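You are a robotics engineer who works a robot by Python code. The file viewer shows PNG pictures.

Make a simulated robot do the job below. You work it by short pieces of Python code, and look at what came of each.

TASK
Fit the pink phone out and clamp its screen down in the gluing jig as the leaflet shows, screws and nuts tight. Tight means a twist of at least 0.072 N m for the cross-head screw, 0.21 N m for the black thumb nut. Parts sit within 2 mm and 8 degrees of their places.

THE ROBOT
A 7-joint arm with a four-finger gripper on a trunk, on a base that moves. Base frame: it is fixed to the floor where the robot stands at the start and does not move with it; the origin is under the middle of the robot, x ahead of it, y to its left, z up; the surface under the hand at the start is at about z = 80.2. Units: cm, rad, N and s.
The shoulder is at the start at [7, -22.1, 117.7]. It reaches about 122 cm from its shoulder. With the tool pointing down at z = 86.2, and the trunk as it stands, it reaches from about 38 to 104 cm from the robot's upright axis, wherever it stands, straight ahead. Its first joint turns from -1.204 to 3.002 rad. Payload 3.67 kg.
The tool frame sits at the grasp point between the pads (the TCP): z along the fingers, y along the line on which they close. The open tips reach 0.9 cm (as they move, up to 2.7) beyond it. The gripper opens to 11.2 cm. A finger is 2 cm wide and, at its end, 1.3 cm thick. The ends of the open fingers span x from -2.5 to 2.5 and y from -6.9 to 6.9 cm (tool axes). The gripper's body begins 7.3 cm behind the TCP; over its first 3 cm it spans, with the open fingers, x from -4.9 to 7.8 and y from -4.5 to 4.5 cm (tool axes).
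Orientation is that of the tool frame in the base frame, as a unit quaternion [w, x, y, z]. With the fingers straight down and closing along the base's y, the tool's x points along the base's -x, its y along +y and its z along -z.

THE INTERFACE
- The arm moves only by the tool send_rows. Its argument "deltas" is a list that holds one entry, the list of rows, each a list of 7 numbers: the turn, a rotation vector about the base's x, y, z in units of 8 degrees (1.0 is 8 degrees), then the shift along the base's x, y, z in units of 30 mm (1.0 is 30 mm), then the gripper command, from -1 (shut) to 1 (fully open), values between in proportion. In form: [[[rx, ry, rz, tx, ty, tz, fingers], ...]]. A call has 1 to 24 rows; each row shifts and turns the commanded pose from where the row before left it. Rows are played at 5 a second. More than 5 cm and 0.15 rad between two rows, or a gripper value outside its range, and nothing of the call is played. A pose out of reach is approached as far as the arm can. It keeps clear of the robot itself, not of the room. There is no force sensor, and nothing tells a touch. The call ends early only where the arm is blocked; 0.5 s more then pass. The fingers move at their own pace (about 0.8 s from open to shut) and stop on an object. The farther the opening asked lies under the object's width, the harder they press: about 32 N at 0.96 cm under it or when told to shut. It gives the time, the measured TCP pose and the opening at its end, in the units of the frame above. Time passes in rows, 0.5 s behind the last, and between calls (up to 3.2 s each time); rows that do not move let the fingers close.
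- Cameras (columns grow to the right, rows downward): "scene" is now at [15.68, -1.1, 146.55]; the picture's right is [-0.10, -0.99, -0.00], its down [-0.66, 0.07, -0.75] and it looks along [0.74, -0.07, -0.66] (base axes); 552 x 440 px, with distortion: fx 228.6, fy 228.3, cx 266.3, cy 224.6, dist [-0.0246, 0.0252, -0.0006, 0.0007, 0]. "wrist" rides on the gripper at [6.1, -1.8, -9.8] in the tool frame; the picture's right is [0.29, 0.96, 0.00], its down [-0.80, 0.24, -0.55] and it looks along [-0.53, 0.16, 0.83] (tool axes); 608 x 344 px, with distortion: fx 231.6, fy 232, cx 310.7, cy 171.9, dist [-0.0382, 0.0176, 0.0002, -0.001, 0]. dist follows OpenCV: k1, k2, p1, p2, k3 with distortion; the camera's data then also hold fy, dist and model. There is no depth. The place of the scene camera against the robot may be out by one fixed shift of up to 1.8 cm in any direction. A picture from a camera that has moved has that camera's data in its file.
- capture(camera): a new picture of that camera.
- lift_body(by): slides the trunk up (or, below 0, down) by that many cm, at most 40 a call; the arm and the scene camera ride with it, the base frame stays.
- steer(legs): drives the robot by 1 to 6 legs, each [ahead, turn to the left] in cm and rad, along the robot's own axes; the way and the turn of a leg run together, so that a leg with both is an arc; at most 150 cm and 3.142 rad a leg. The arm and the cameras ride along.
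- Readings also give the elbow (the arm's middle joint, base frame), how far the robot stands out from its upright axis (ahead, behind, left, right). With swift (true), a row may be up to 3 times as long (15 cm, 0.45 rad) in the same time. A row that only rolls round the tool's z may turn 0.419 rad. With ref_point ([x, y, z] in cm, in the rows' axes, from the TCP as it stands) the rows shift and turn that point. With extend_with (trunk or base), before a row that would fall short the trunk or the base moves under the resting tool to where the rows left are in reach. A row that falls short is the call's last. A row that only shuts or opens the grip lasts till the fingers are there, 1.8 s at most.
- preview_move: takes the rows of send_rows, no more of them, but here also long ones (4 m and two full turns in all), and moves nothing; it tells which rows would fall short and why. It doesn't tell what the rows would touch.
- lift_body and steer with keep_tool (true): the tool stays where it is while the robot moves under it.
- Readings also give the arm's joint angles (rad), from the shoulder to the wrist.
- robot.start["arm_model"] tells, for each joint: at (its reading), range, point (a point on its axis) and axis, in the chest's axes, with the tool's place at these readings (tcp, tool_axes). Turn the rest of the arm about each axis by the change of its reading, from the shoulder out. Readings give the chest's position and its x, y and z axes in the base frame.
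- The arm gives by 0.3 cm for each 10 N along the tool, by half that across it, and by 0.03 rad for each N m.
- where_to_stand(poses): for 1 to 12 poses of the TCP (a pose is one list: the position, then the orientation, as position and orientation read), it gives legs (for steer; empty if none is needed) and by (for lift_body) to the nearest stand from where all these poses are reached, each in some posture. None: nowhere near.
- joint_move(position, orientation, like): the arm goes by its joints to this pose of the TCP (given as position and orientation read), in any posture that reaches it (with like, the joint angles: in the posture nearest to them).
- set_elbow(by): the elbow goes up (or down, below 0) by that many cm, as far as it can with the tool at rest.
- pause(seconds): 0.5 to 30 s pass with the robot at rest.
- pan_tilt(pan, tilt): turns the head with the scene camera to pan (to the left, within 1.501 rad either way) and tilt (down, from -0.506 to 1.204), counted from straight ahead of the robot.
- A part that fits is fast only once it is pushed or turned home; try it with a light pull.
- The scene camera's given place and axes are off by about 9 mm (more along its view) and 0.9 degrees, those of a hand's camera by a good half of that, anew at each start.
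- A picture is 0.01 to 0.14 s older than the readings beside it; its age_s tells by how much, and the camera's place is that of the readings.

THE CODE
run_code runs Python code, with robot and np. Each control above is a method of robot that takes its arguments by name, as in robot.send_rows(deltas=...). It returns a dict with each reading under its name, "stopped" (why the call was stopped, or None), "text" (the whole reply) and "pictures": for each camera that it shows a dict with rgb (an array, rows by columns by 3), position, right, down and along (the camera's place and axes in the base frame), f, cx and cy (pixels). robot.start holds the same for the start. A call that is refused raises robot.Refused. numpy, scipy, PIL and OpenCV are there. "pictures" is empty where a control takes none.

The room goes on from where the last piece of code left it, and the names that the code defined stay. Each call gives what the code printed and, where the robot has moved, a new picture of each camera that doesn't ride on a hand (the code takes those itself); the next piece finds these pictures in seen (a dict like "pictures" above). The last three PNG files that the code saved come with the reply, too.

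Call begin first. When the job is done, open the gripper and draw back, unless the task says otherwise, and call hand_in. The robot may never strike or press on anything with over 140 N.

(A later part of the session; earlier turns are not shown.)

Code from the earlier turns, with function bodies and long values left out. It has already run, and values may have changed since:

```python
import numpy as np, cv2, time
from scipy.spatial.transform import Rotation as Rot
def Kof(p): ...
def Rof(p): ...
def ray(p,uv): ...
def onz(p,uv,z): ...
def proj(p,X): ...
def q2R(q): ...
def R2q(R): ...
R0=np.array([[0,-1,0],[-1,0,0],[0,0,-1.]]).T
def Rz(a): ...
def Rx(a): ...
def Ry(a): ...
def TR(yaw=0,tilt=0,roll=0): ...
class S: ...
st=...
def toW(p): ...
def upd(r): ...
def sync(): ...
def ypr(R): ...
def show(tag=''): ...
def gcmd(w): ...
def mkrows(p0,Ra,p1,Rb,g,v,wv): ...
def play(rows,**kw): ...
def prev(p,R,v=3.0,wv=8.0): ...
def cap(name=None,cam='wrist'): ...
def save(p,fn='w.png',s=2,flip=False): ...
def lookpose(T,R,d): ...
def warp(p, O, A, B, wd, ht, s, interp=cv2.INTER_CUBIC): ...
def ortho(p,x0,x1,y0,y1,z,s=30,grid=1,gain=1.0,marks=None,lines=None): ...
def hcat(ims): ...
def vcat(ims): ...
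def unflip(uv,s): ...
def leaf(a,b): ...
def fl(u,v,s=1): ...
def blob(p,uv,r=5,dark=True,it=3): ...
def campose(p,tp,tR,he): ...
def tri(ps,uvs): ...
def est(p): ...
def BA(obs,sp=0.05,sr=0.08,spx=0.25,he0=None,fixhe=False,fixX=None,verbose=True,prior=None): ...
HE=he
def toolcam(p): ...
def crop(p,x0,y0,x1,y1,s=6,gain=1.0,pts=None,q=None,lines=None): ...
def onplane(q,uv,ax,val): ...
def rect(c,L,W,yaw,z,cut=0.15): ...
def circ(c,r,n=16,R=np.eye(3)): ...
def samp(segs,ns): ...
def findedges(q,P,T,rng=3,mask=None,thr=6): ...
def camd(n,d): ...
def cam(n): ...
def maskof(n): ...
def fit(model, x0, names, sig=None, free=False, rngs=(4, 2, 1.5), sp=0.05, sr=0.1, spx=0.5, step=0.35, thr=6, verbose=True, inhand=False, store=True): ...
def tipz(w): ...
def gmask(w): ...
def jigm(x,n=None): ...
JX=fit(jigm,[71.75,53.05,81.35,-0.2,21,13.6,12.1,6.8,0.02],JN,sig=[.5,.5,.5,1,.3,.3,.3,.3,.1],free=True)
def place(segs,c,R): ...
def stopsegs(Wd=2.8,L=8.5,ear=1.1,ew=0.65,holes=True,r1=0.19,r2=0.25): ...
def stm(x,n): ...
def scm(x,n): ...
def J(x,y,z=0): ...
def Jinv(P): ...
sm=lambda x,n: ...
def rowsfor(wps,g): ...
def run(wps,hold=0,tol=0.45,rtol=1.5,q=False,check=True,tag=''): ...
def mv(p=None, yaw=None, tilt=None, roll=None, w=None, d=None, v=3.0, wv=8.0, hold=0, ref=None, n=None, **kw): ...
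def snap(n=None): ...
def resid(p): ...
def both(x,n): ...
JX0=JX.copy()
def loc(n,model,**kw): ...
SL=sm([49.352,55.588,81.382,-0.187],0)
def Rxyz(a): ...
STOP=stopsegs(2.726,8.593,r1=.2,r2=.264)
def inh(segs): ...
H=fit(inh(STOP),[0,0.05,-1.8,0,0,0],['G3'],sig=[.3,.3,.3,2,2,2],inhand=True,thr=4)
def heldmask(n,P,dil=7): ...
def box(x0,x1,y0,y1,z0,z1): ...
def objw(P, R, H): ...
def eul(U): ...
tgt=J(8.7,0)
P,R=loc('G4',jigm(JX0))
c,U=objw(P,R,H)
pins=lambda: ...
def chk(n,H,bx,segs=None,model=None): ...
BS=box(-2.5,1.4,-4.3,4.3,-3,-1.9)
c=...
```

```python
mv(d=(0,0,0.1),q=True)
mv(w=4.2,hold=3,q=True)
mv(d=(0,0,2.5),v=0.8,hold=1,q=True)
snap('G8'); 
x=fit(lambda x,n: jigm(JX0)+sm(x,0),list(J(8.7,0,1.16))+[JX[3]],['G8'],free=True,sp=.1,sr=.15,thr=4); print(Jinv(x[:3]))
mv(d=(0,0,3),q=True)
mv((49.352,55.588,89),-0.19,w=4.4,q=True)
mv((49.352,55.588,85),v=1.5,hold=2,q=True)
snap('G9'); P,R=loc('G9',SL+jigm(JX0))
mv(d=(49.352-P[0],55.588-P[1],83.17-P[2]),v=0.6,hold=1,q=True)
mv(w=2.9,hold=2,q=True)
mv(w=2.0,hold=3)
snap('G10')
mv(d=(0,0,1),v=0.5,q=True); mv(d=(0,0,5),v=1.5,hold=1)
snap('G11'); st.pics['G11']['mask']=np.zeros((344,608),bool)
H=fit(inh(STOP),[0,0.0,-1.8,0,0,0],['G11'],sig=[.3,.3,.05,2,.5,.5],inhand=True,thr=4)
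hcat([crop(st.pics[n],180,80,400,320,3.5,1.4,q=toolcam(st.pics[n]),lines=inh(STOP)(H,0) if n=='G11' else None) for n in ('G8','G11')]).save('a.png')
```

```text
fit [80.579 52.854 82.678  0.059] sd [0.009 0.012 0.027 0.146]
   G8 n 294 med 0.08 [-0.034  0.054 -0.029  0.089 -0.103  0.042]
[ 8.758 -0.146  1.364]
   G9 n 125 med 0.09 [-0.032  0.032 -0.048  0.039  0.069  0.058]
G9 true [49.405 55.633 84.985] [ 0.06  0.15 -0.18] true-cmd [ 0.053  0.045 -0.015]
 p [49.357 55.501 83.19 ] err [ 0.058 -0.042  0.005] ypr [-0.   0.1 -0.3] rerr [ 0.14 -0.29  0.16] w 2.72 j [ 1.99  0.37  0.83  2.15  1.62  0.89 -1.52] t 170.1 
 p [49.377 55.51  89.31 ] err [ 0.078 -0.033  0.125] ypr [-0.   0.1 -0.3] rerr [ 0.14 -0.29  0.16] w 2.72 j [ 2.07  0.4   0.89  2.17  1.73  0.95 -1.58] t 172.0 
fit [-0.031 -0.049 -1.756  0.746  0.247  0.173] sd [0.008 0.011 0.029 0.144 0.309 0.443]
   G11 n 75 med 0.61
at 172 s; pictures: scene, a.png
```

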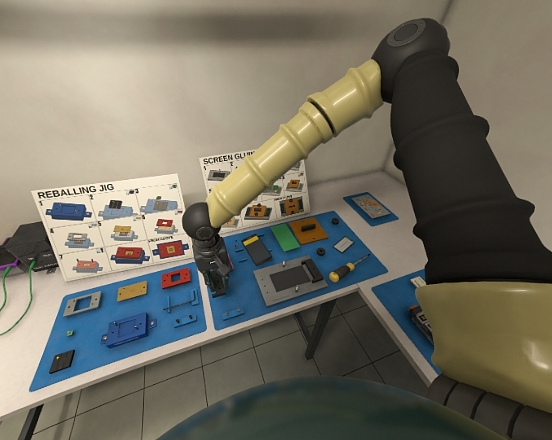

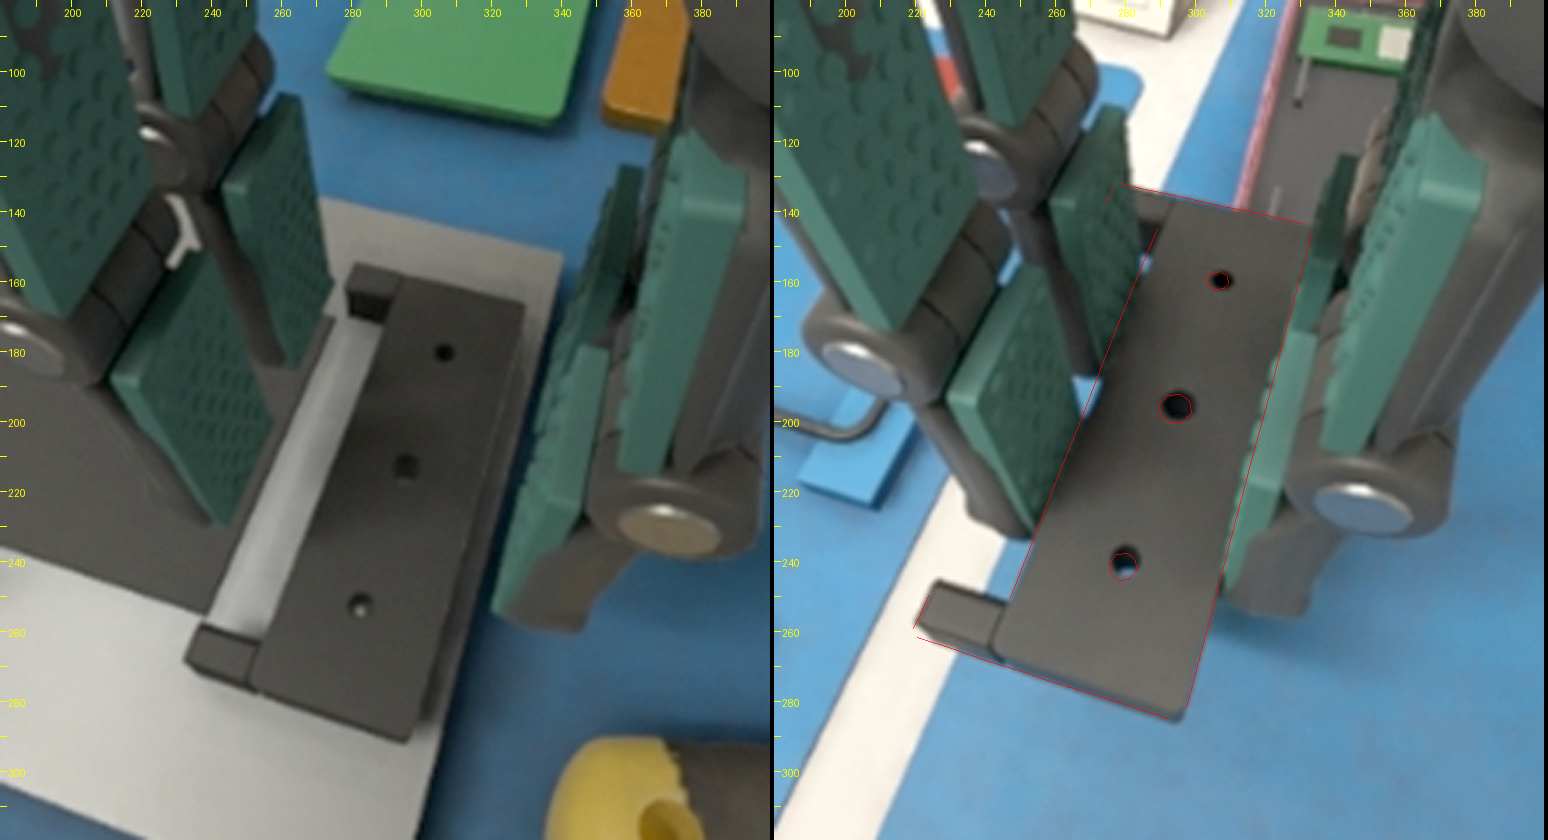

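```python
def upcam(p): return campose(p,np.zeros(3),R0,HE)
def holeH(n,z=-1.83):
    p=st.pics[n]; q=upcam(p)
    uv=[blob(p,proj(q,(0,y,z))[0],r=6) for y in (2.6,0,-2.6)]
    X=onplane(q,uv,2,z); s=5.2/np.linalg.norm(X[0]-X[2]); X=q['position']+(X-q['position'])*s
    d=X[0]-X[2]; H=np.r_[X.mean(0),np.degrees(np.arctan2(-d[0],d[1])),0,0]; print(n,X.ravel(),H); return H
for n in ('G3','G7','G10'): holeH(n)
H=holeH('G11')
tgt=J(-8.7,0)
mv((tgt[0],tgt[1],89.2),JX[3]-180,q=True)
mv((tgt[0],tgt[1],85.4),v=1.2,hold=2)
c,e=chk('G12',H,BS)
crop(st.pics['G12'],60,40,500,344,3.2,1.4,q=cam('G12'),lines=jigm(JX0)+pins()).save('a.png')
```

```text
G3 [-0.015  2.703 -1.954 -0.029  0.086 -1.954 -0.046 -2.497 -1.954] [-0.03   0.097 -1.954 -0.338  0.     0.   ]
G7 [-0.029  2.766 -2.042 -0.044  0.146 -2.042 -0.099 -2.433 -2.042] [-0.057  0.16  -2.042 -0.765  0.     0.   ]
G10 [-0.008  2.691 -1.898 -0.025  0.09  -1.898 -0.018 -2.509 -1.898] [-0.017  0.091 -1.898 -0.112  0.     0.   ]
G11 [-0.016  2.729 -1.946 -0.035  0.112 -1.946 -0.039 -2.471 -1.946] [-0.03   0.124 -1.946 -0.257  0.     0.   ]
 p [63.085 53.17  85.49 ] err [-0.037  0.111  0.09 ] ypr [180.    0.1  -0.3] rerr [-0.14  0.29  0.16] w 2.72 j [2.25 0.48 0.5  2.3  1.66 0.67 1.45] t 178.3 
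G12 true [63.19  53.248 85.415] [179.84   0.08  -0.37] true-cmd [0.068 0.189 0.015]
   obj [-8.615  0.063  2.154] [179.78   0.08  -0.36]
at 178 s; pictures: scene, a.png
```

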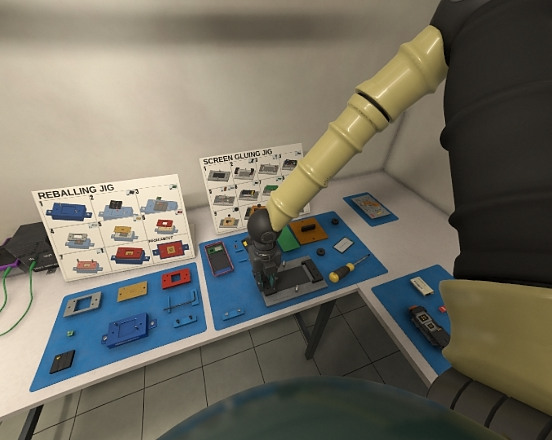

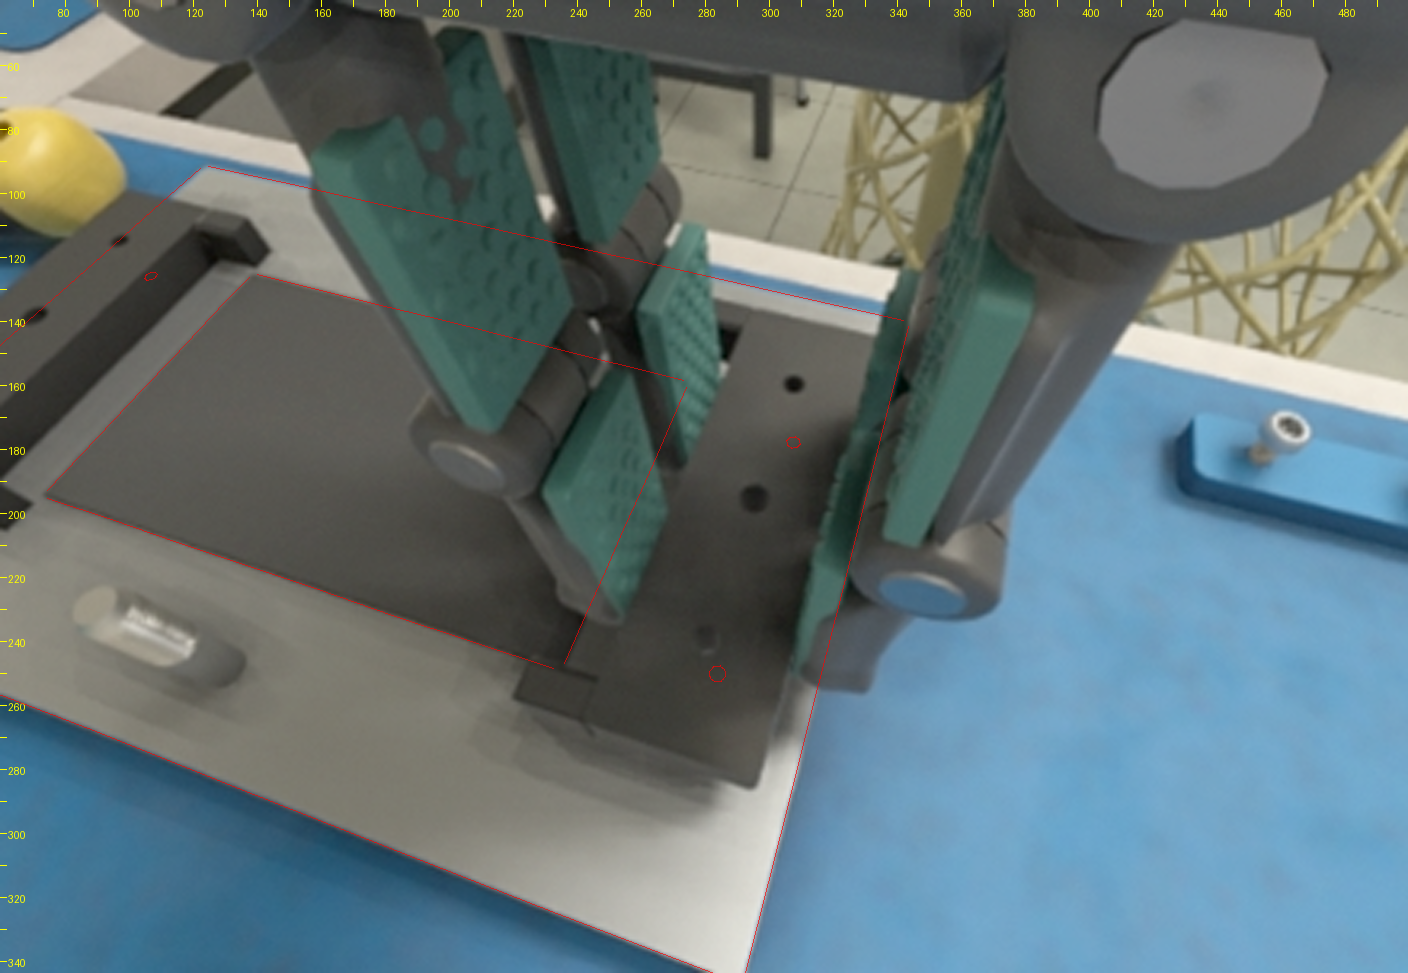

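```python
H=np.array([-0.02,0.075,-1.89,-0.15,0,0])
mv(d=(-0.08,-0.1,-0.25),v=0.3,hold=1,q=True); c,e=chk('G13',H,BS)
mv(d=(-8.7-c[0],-c[1],1.6-c[2]),v=0.2,hold=1,q=True); c,e=chk('G14',H,BS)
if c[2]<1.68:
    mv(d=(0,0,1.08-c[2]),v=0.2,hold=1); c,e=chk('G15',H,BS)
    crop(st.pics['G15'],160,80,400,344,3.5,1.6).save('a.png')
```

```text
G13 true [63.062 53.187 85.119] [179.88   0.09  -0.31] true-cmd [ 0.021  0.228 -0.031]
   obj [-8.75   0.05   1.915] [179.92   0.09  -0.31]
G14 true [63.141 53.129 84.826] [179.86   0.02  -0.42] true-cmd [ 0.05  0.22 -0.01]
   obj [-8.675 -0.006  1.621] [179.9    0.02  -0.42]
 p [63.105 52.895 84.48 ] err [ 0.014 -0.014  0.186] ypr [180.    0.1  -0.3] rerr [-0.14  0.29  0.16] w 2.72 j [2.23 0.46 0.49 2.3  1.63 0.66 1.48] t 180.4 
G15 true [63.133 53.134 84.405] [179.87   0.12  -0.36] true-cmd [0.042 0.225 0.111]
   obj [-8.68  -0.004  1.2  ] [179.92   0.12  -0.36]
at 180 s; pictures: scene, a.png
```

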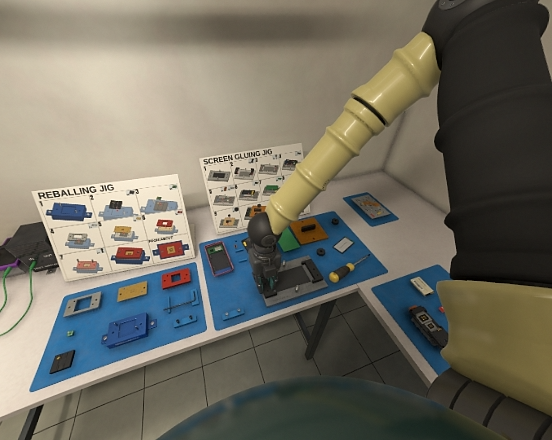

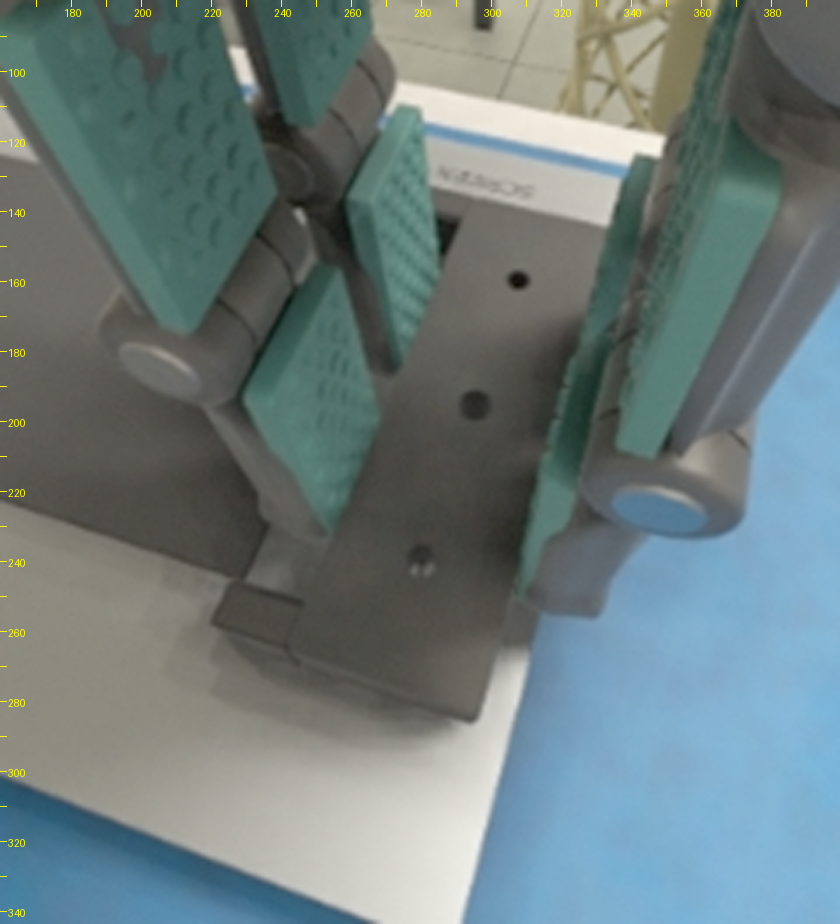

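```python
mv(d=(0,0,0.1),q=True)
mv(w=4.2,hold=3,q=True)
mv(d=(0,0,2.5),v=0.8,hold=1,q=True)
mv(d=(0,0,2),w=11.2,q=True)
names=[]
for i,(P,yaw,tilt) in enumerate([((71,55,90),-180,-15),((62,54,87),-180,0),((66,52,88),-90,0),((76,52,88),-90,0),((73,51,90),0,-15),((64,51,87),0,0)]):
    mv(P,yaw,tilt,hold=2,q=True); snap('V%d'%i); names.append('V%d'%i)
def stopH(x): return place(circ((0,2.6,0),.2,8)+circ((0,-2.6,0),.2,8)+circ((0,0,0),.264,8),x[:3],Rz(x[3]))
JM=jigm(JX0); JMv=[JM[0],JM[2]]+JM[4:]
x=fit(lambda x,n: JMv+stopH(x[:4])+stopH(x[4:]),list(J(8.7,0,1.18))+[JX[3]]+list(J(-8.7,0,1.18))+[JX[3]],names,free=True,sp=.08,sr=.12,thr=4)
print(Jinv(x[:3]),Jinv(x[4:7]))
mv((54,47.5,87),0,0,q=True)
mv((52,46,85.5),0,25,hold=2); snap('SC1')
mv((51.5,48,84),0,0,hold=2); snap('SC2')
vcat([crop(st.pics['V4'],60,60,500,340,3,1.4),hcat([crop(st.pics['SC1'],220,130,380,250,5,1.4),crop(st.pics['SC2'],220,150,380,270,5,1.4)])]).save('a.png')
```

```text
fit [80.54  52.982 82.503 -0.086 63.157 53.049 82.552 -0.088] sd [0.02  0.008 0.023 0.216 0.009 0.008 0.017 0.184]
   V0 n 194 med 0.06 [-0.003  0.099 -0.077  0.045  0.053 -0.006]
   V1 n 192 med 0.11 [ 0.073  0.104 -0.067  0.066  0.186 -0.036]
   V2 n 208 med 0.06 [ 0.02   0.087 -0.086 -0.003  0.089  0.143]
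   V3 n 159 med 0.05 [ 0.002  0.048 -0.054 -0.015  0.035  0.051]
   V4 n 198 med 0.08 [ 0.061  0.099  0.005  0.082 -0.035 -0.045]
   V5 n 135 med 0.12 [ 0.042  0.075 -0.029 -0.032  0.003  0.009]
[ 8.719 -0.019  1.189] [-8.665 -0.01   1.237]
Traceback (most recent call last):
  File "code31", line 13, in <module>
    mv((52,46,85.5),0,25,hold=2); snap('SC1')
    ~~^^^^^^^^^^^^^^^^^^^^^^^^^^
RuntimeError: preview: would fall short: row 4 (row 4: joint 4 at its end (1 is at the shoulder); short by 0.5 cm and 0.07 rad; the last pose is in reach with the trunk moved by 5.0 cm; with extend_with the robot looks for a place from which the rows are in reach)
at 199 s; pictures: scene
```

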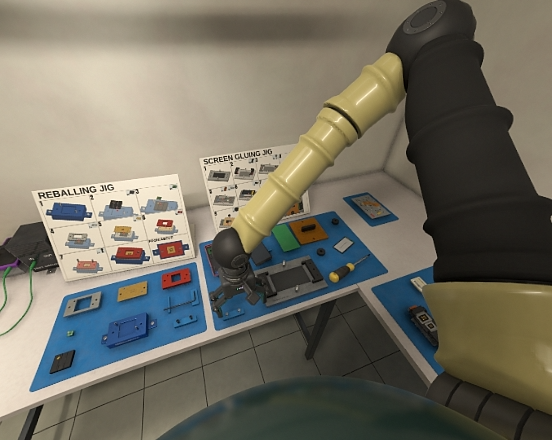

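```python
st.cp=st.cp+[0.03,0.08,-0.04]
mv((52,47,84.5),0,0,hold=2); snap('SC1')
mv((50,47.6,87),-90,0,q=True)
mv((48.5,47.6,85.5),-90,25,hold=2); snap('SC2')
mv((50,47.6,87),-90,0,q=True)
mv((52,47.6,84.5),-90,0,hold=2); snap('SC3')
hcat([crop(st.pics['SC1'],220,150,360,260,4,1.4),crop(st.pics['SC2'],250,120,360,250,5,1.4),crop(st.pics['SC3'],240,140,350,280,4,1.4)]).save('a.png')
crop(st.pics['V4'],60,60,500,340,3,1.4).save('b.png')
```

```text
p [51.992 47.052 84.35 ] err [-0.008  0.052 -0.15 ] ypr [-0.  -0.3 -0.1] rerr [-0.29 -0.14 -0.03] w 11.15 j [ 2.08  0.37  0.77  2.35  1.53  0.83 -1.34] t 199.8 
 p [48.535 47.58  85.68 ] err [ 0.035 -0.02   0.18 ] ypr [-89.9  24.7  -0.2] rerr [-0.17  0.26  0.01] w 11.15 j [2.08 0.06 0.83 2.18 1.83 1.14 0.22] t 204.7 
 p [51.988 47.52  84.44 ] err [-0.012 -0.08  -0.06 ] ypr [-90.    0.2  -0.2] rerr [-0.16 -0.2   0.04] w 11.15 j [2.07 0.37 0.77 2.34 1.53 0.84 0.22] t 207.1
at 207 s; pictures: scene, a.png, b.png
```

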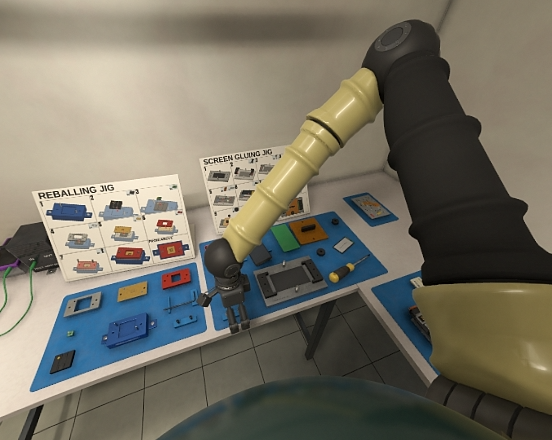

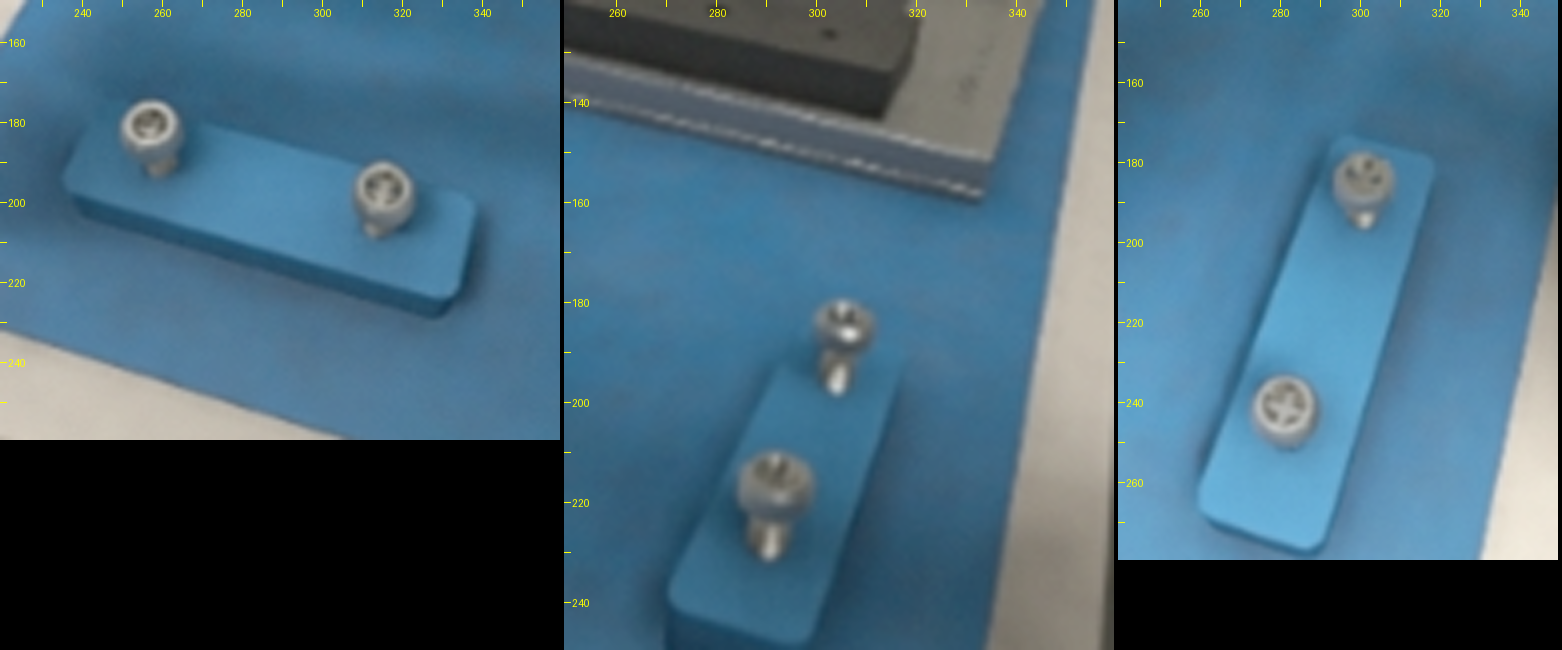

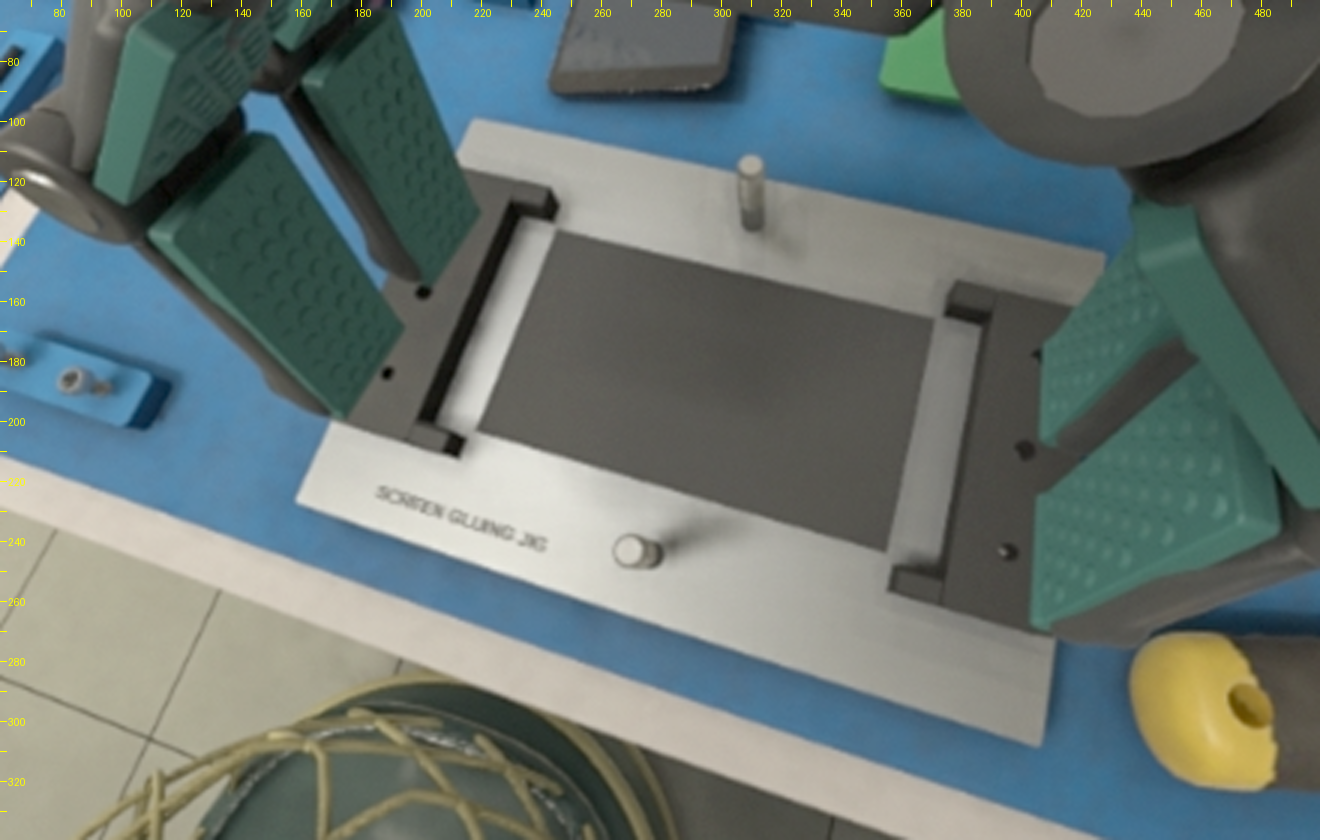

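```python
hold=lambda x: rect(x[:2],x[4],x[5],x[3],x[2],cut=0.4)
x=fit(lambda x,n: hold(x),[51.3,47.7,81.0,0,6.2,1.8],['C8','C6','B2','B3','B4','B8','F3'],thr=3,sig=[.3,.3,.4,1,.3,.3]); HOLD=hold(x); HX=x
for n in ('SC1','SC2','SC3'): loc(n,HOLD+JMv,thr=3)
qs=[cam('SC1'),cam('SC3'),cam('C8'),cam('C6')]
print(tri(qs,[fl(257,180),fl(281,240.8),fl(151,262),fl(215,185.5)]),tri(qs,[fl(315.3,196.3),fl(300.8,183.3),fl(210.5,284.3),fl(259.5,198)]))
def screwl(c,zt=82.23,hh=0.4,r=0.42): return circ((c[0],c[1],zt),r-.05)+circ((c[0],c[1],zt-hh),r)+circ((c[0],c[1],HX[2]),0.2,8)
L=screwl((49.52,47.6))+screwl((53.11,47.62))+HOLD
hcat([crop(st.pics['SC1'],220,150,360,260,4,1.4,q=cam('SC1'),lines=L),crop(st.pics['SC2'],260,160,340,250,8,1.4,q=cam('SC2'),lines=L),crop(st.pics['SC3'],240,140,350,280,4,1.4,q=cam('SC3'),lines=L)]).save('a.png')
```

```text
fit [51.302 47.601 81.064 -0.262  6.379  1.805] sd [0.009 0.003 0.011 0.093 0.017 0.005]
   C8 n 33 med 0.04 
   C6 n 31 med 0.07 
   B2 n 32 med 0.10 
   B3 n 33 med 0.09 
   B4 n 32 med 0.26 
   B8 n 18 med 0.05 
   F3 n 34 med 0.06 
   SC1 n 71 med 0.12 [ 0.019  0.052 -0.016  0.037 -0.002 -0.043]
SC1 true [52.037 47.099 84.434] [-0.1  -0.17 -0.12] true-cmd [ 0.037  0.099 -0.066]
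   SC2 n 226 med 0.14 [-0.014 -0.049 -0.018  0.091  0.239  0.098]
SC2 true [48.452 47.552 85.531] [-89.89  24.58  -0.11] true-cmd [-0.048 -0.048  0.031]
   SC3 n 47 med 0.05 [-0.02   0.002  0.052  0.003 -0.004  0.137]
SC3 true [51.95  47.614 84.542] [-89.84   0.21  -0.11] true-cmd [-0.05   0.014  0.042]
[49.513 47.599 82.276] [53.101 47.585 82.28 ]
at 207 s; pictures: a.png
```

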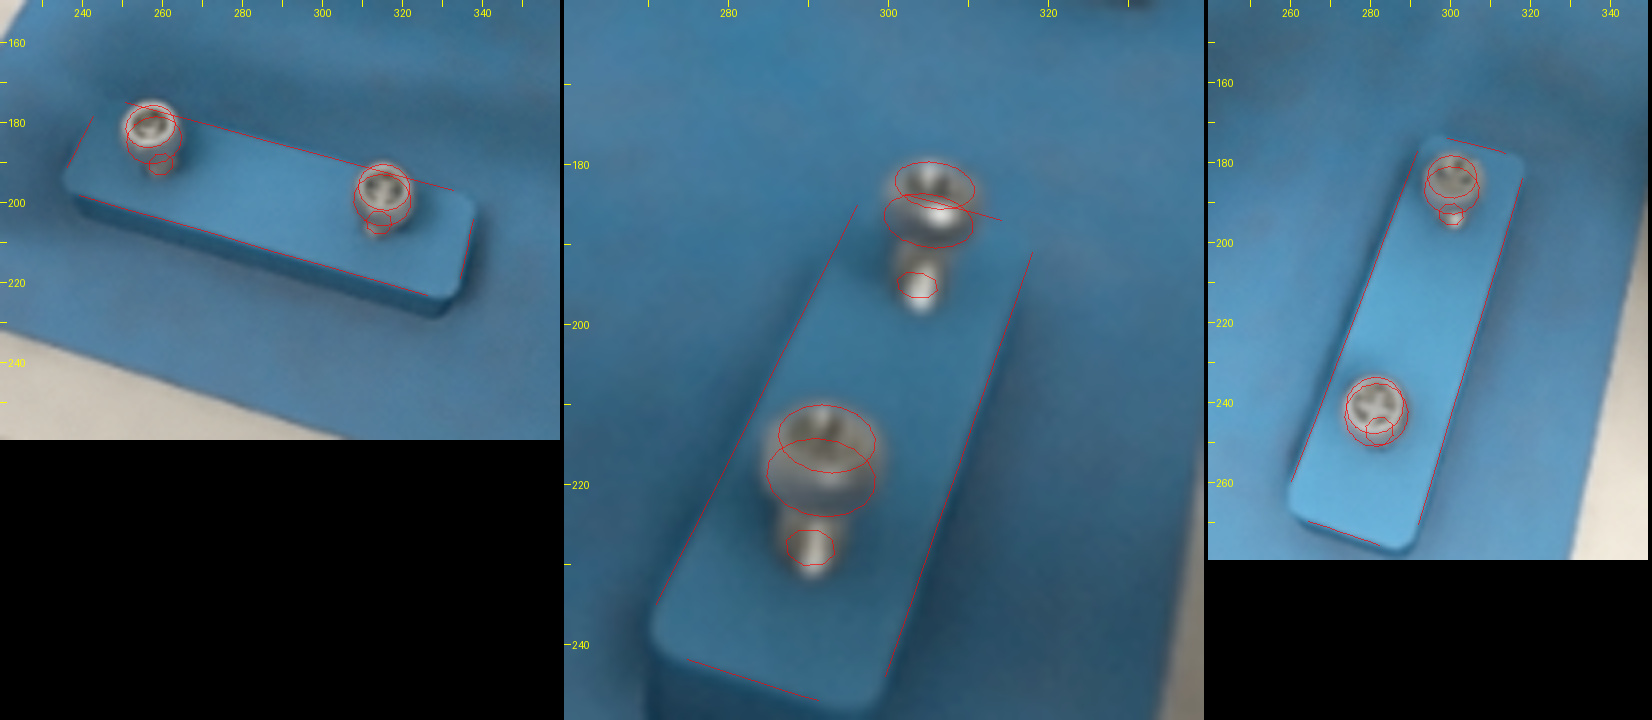

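```python
SB=np.array([53.103,47.59,82.28]); SA=np.array([49.508,47.605,82.28])
REF=np.array([1.7,0,2.1])   # head top centre in the tool frame
mv(d=(0,0,2),q=True)
mv(SB+[0,0,1.5],-90,0,w=2.0,ref=REF,hold=3,q=True)
snap('S1'); P,R=loc('S1',HOLD+JMv,thr=3)
mv(d=SB-(P+R@REF),v=0.5,hold=2,q=True)
snap('S2'); P,R=loc('S2',HOLD+JMv,thr=3); print(P+R@REF-SB)
hcat([crop(st.pics[n],220,150,360,330,5,1.4,q=cam(n),lines=L) for n in ('S1','S2')]).save('a.png')
```

```text
S1 n 50 med 0.18 [-0.055  0.033 -0.108 -0.034  0.179  0.206]
S1 true [54.729 47.611 85.882] [-89.7   -0.04  -0.22] true-cmd [-0.074  0.021  0.002]
   S2 n 37 med 0.14 [-0.007  0.036  0.001 -0.021  0.08   0.166]
S2 true [54.911 47.615 84.396] [-89.77   0.06  -0.25] true-cmd [0.032 0.029 0.019]
[0.111 0.009 0.015]
at 210 s; pictures: scene, a.png
```

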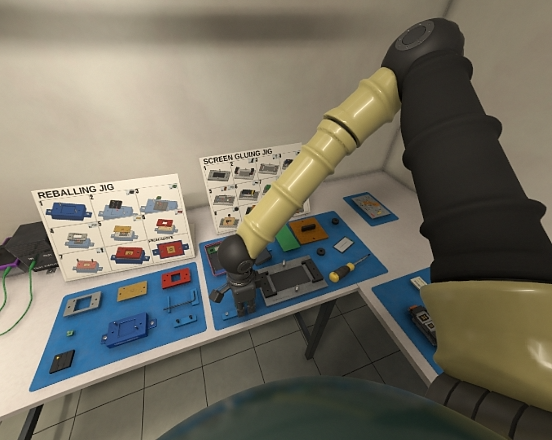

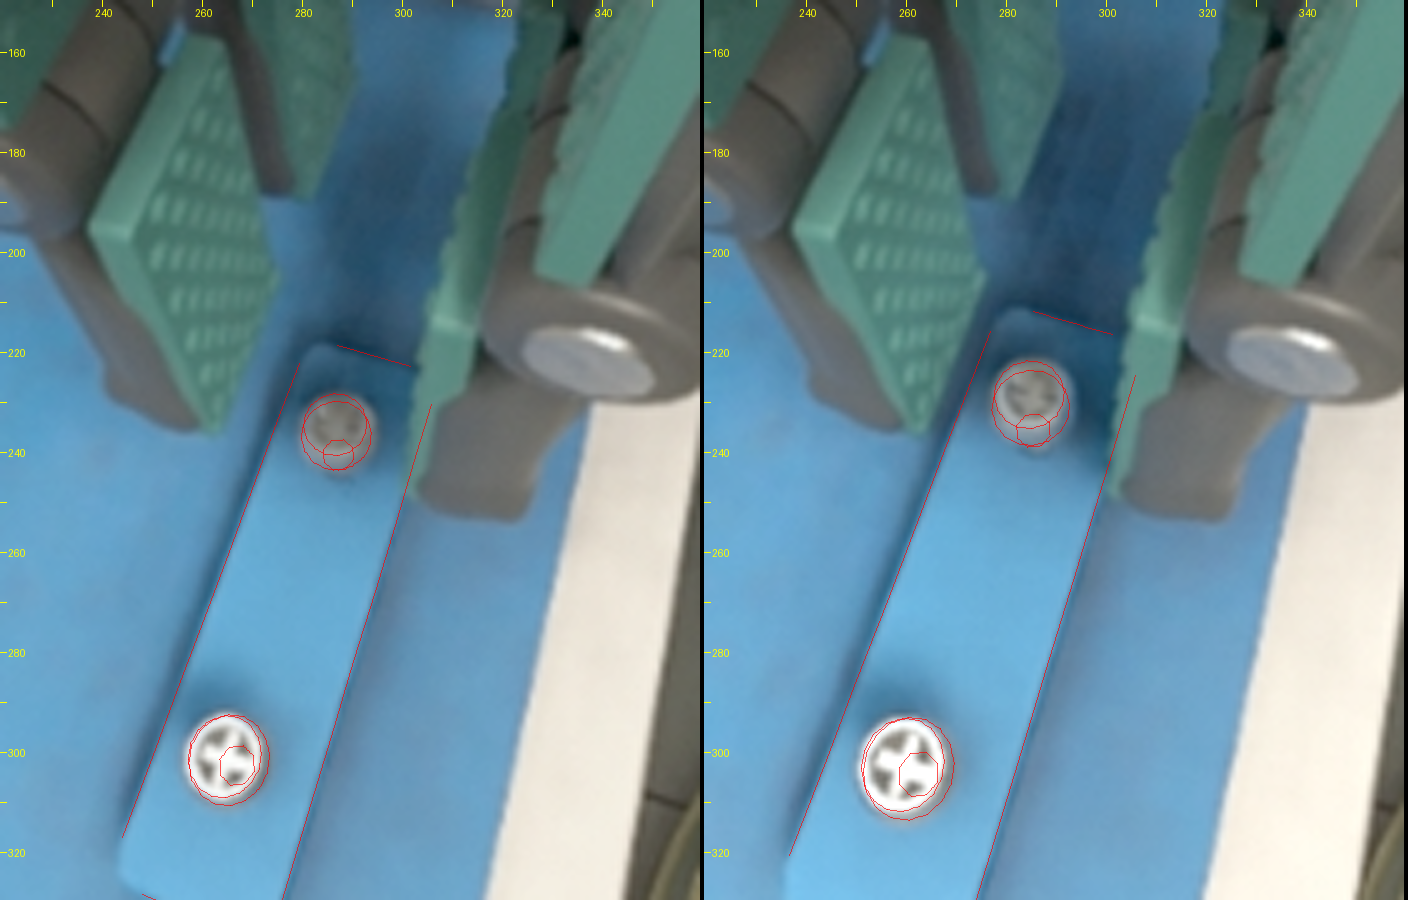

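```python
mv(d=(0,0,-0.03),w=1.1,hold=2,q=True)
mv(w=0.3,hold=3)
snap('S3')
mv(d=(0,0,1.5),v=0.3,hold=1); snap('S4')
mv(d=(0,0,3),v=1,hold=1); snap('S5')
hcat([crop(st.pics[n],245,180,325,320,6,1.5) for n in ('S3','S4','S5')]).save('a.png')
```

```text
p [54.943 47.531 84.44 ] err [ 0.064 -0.054  0.093] ypr [-90.    0.1  -0.2] rerr [-0.21 -0.1   0.04] w 0.9 j [2.08 0.44 0.74 2.36 1.51 0.84 0.18] t 212.5 
 p [54.94 47.56 85.86] err [ 0.061 -0.026  0.013] ypr [-90.    0.1  -0.2] rerr [-0.21 -0.1   0.04] w 0.9 j [2.11 0.45 0.75 2.37 1.55 0.85 0.16] t 213.8 
 p [55.028 47.604 88.91 ] err [0.149 0.018 0.063] ypr [-90.    0.1  -0.2] rerr [-0.21 -0.1   0.04] w 0.9 j [2.16 0.47 0.78 2.38 1.63 0.87 0.11] t 214.8
at 215 s; pictures: scene, a.png
```

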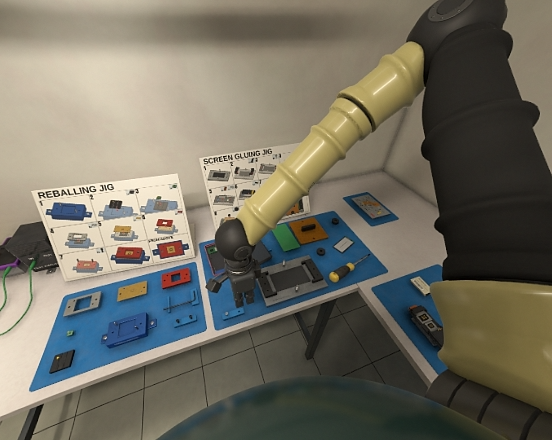

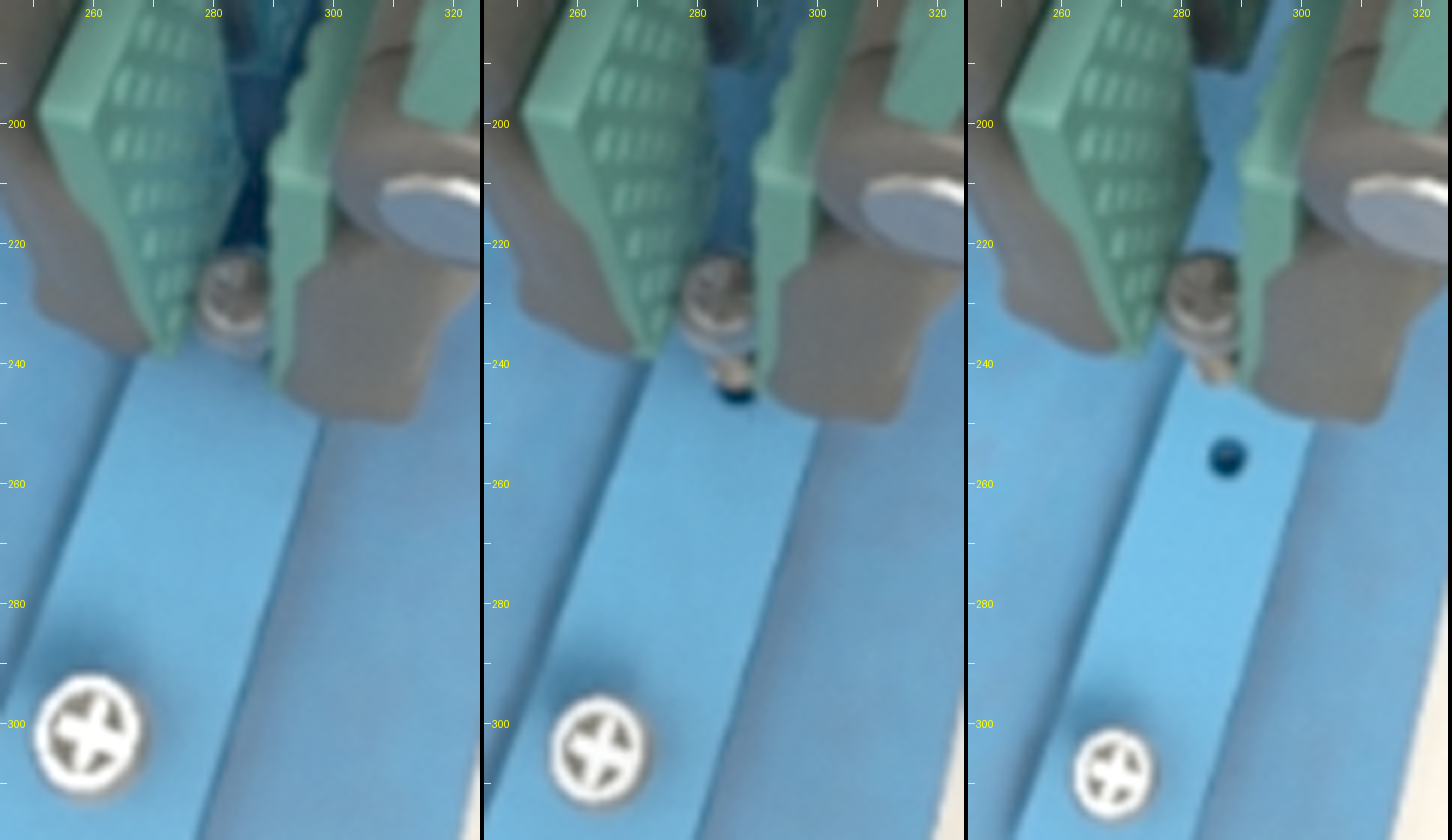

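```python
q=toolcam(st.pics['S5'])
print(onplane(q,fl(284,228.3),2,2.08))
for z in (3.6,3.8,4.0,4.2): print(onplane(q,fl(285.5,239.7),2,z))
def screwt(x,L=1.55): return circ((x[0],x[1],x[2]),.38)+circ((x[0],x[1],x[2]+.42),.44)+circ((x[0],x[1],x[2]+.42+L),.22)
HR=J(8.7,0,1.2); HL=J(-8.7,0,1.2)
STR=place(STOP,J(8.7,0,1.2),Rz(JX[3])); STL=place(STOP,J(-8.7,0,1.2),Rz(JX[3]+180))
JS=JMv+stopH(list(HR)+[JX[3]])+stopH(list(HL)+[JX[3]])
TIP=np.array([1.8,0,4.05])
mv(HR+[0,0,4],0,0,ref=TIP,q=True)
mv(HR+[0,0,0.5],ref=TIP,v=1.2,hold=2)
snap('S6'); heldmask('S6',box(-.5,.5,-2.3,-1.3,-4.1,-2)); P,R=loc('S6',JS,thr=3); print(P+R@TIP-HR)
hcat([crop(st.pics['S5'],255,200,315,260,10,1.5,q=q,lines=screwt((1.8,0,2.08))),crop(st.pics['S6'],220,150,360,330,5,1.5,q=cam('S6'),lines=JS)]).save('a.png')
```

```text
[[1.838 0.037 2.08 ]]
[[ 1.949 -0.016  3.6  ]]
[[1.892 0.012 3.8  ]]
[[1.834 0.039 4.   ]]
[[1.777 0.067 4.2  ]]
 p [80.519 54.848 87.19 ] err [-0.002  0.048  0.125] ypr [-0.1  0.2 -0.2] rerr [ 0.18 -0.19 -0.14] w 0.9 j [ 2.3   1.01  0.48  2.26  1.59  1.01 -2.09] t 219.7 
   S6 n 141 med 0.12 [ 0.047  0.045 -0.118  0.064  0.014 -0.084]
S6 true [80.542 54.851 86.991] [-0.25  0.21 -0.17] true-cmd [ 0.021  0.051 -0.074]
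[0.025 0.066 0.419]
at 220 s; pictures: scene, a.png
```

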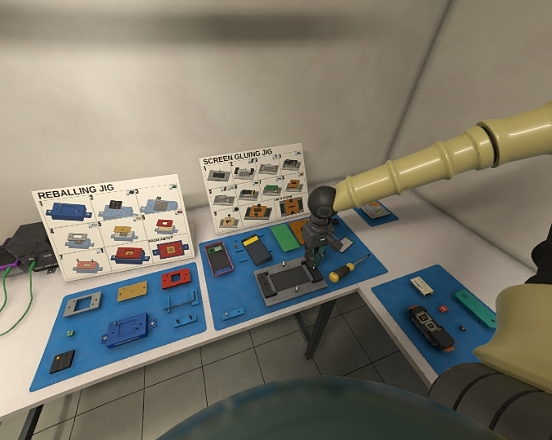

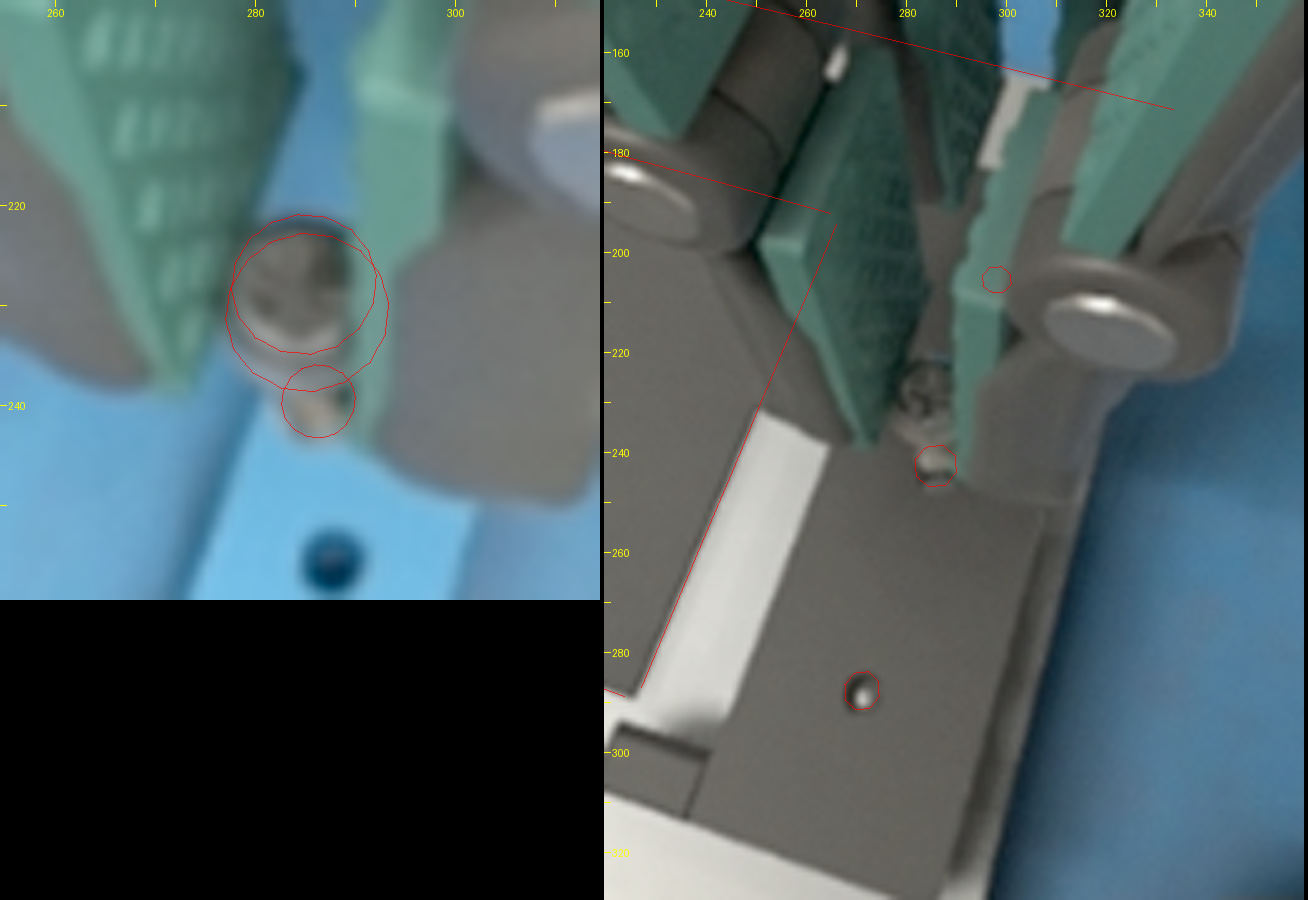

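```python
TIP=np.array([1.835,0.035,4.0]); BSc=box(-.5,.5,-2.3,-1.3,-4.1,-2)
def tipchk(n,T,tip=None,model=None,bx=None):
    snap(n); heldmask(n,BSc if bx is None else bx); P,R=loc(n,model or JS,thr=3,verbose=False); e=P+R@(TIP if tip is None else tip)-T; print('   tip-target',e); return e
e=P+R@TIP-HR
mv(d=(-e[0],-e[1],0.12-e[2]),v=0.2,hold=1,q=True); e=tipchk('S7',HR)
mv(d=(-e[0]*.7,-e[1]*.7,-0.4),v=0.2,hold=1,q=True); e=tipchk('S8',HR)
ns=['S7','S8']
if e[2]<-0.15:
    mv(d=(0,0,-0.6),v=0.2,hold=1,q=True); e=tipchk('S9',HR)
    mv(d=(0,0,-0.4),v=0.2,hold=1,q=True); e=tipchk('S10',HR); ns+=['S9','S10']
hcat([crop(st.pics[n],260,205,310,265,8,1.6) for n in ns]).save('a.png')
```

```text
S7 true [80.523 54.798 86.659] [-0.23  0.24 -0.11] true-cmd [-0.009  0.029 -0.057]
   tip-target [-0.034 -0.02   0.136]
S8 true [80.595 54.789 86.28 ] [-0.23  0.23 -0.13] true-cmd [ 0.041  0.005 -0.035]
   tip-target [ 0.041 -0.03  -0.242]
S9 true [80.554 54.864 85.683] [-0.25  0.2  -0.16] true-cmd [-0.001  0.08  -0.033]
   tip-target [ 0.001  0.043 -0.838]
S10 true [80.554 54.796 85.28 ] [-0.25  0.16 -0.2 ] true-cmd [-0.     0.012 -0.035]
   tip-target [ 0.004 -0.028 -1.239]
at 223 s; pictures: scene, a.png
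```

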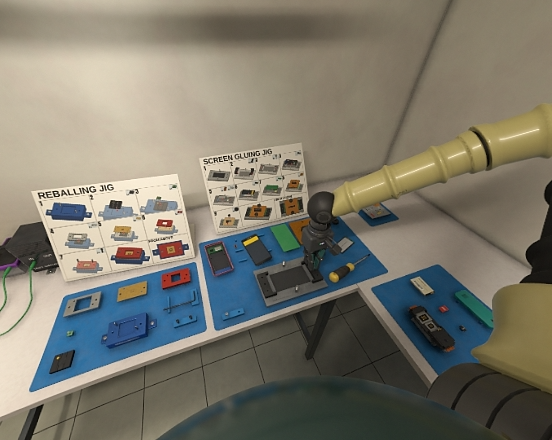

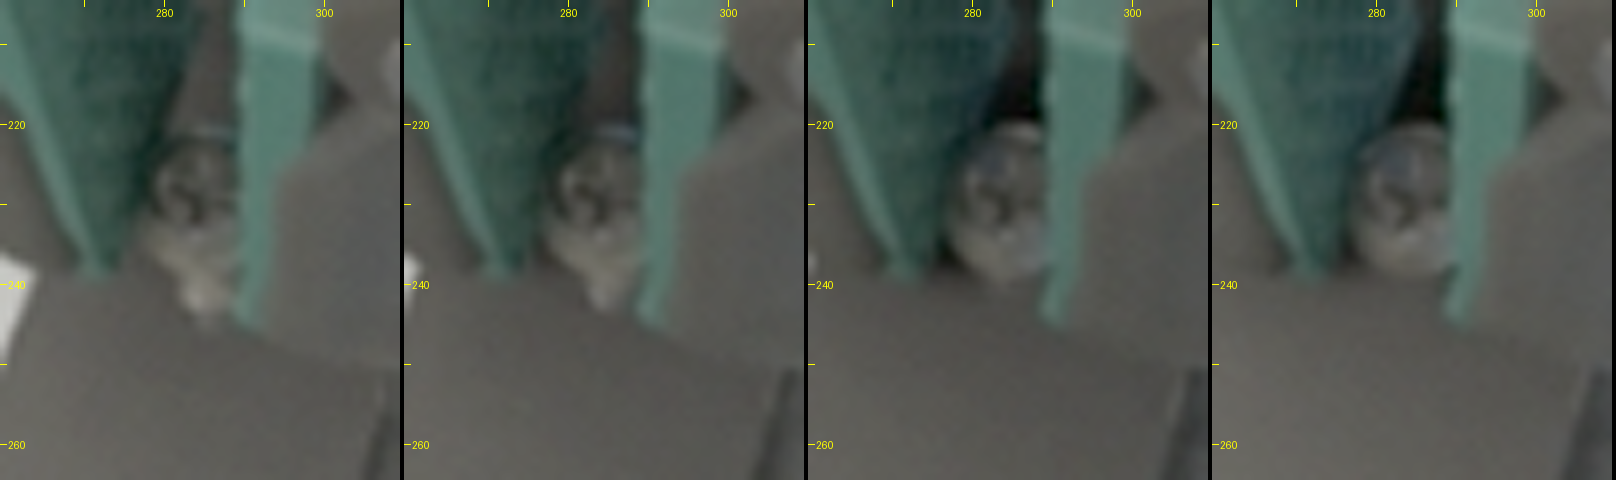

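```python
mv(d=(0,0,-0.1),v=0.1,hold=1); e=tipchk('S11',HR)
mv(d=(0,0,-0.1),v=0.1,hold=1); e=tipchk('S12',HR)
hcat([crop(st.pics[n],260,205,310,265,8,1.6) for n in ('S10','S11','S12')]).save('a.png')
print(st.r['text'])
```

```text
p [80.426 54.782 85.43 ] err [-0.128 -0.001  0.215] ypr [-0.1  0.2 -0.2] rerr [ 0.18 -0.19 -0.14] w 0.9 j [ 2.27  1.    0.48  2.26  1.56  0.98 -2.07] t 223.7 
S11 true [80.551 54.793 85.28 ] [-0.2   0.18 -0.24] true-cmd [-0.004  0.009  0.065]
   tip-target [ 0.005 -0.03  -1.24 ]
 p [80.426 54.782 85.43 ] err [-0.128 -0.001  0.315] ypr [-0.1 -0.  -0.4] rerr [-0.01 -0.36 -0.14] w 0.9 j [ 2.27  1.    0.48  2.26  1.56  0.98 -2.07] t 224.2 
S12 true [80.546 54.799 85.281] [-0.15  0.09 -0.31] true-cmd [-0.008  0.015  0.166]
   tip-target [ 0.007 -0.03  -1.236]
clock: 224.2
position: [93.33, -27.55, 85.43]
orientation: [0.001, -0.335, 0.942, -0.003]
grip_width: 0.9
joint angles: [2.267, 0.997, 0.476, 2.257, 1.562, 0.984, -2.073]
elbow: [97.04, -67.4, 134.22]
joints allow a turn about the tool's z of: [5.061, -0.873]
trunk travel left (down, up): [-62.5, 21.5]
robot x, y, heading: [30.91, -37.71, 0.692]
stands out: [60.9, 28.0, 30.0, 74.8]
chest position: [30.91, -37.79, 117.76]
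chest axes: [[0.7701, 0.6379, 0.0002], [-0.6379, 0.7701, 0.0006], [0.0002, -0.0006, 1.0]]
head pan, tilt: [-0.353, 0.75]
at 224 s; pictures: scene, a.png
```

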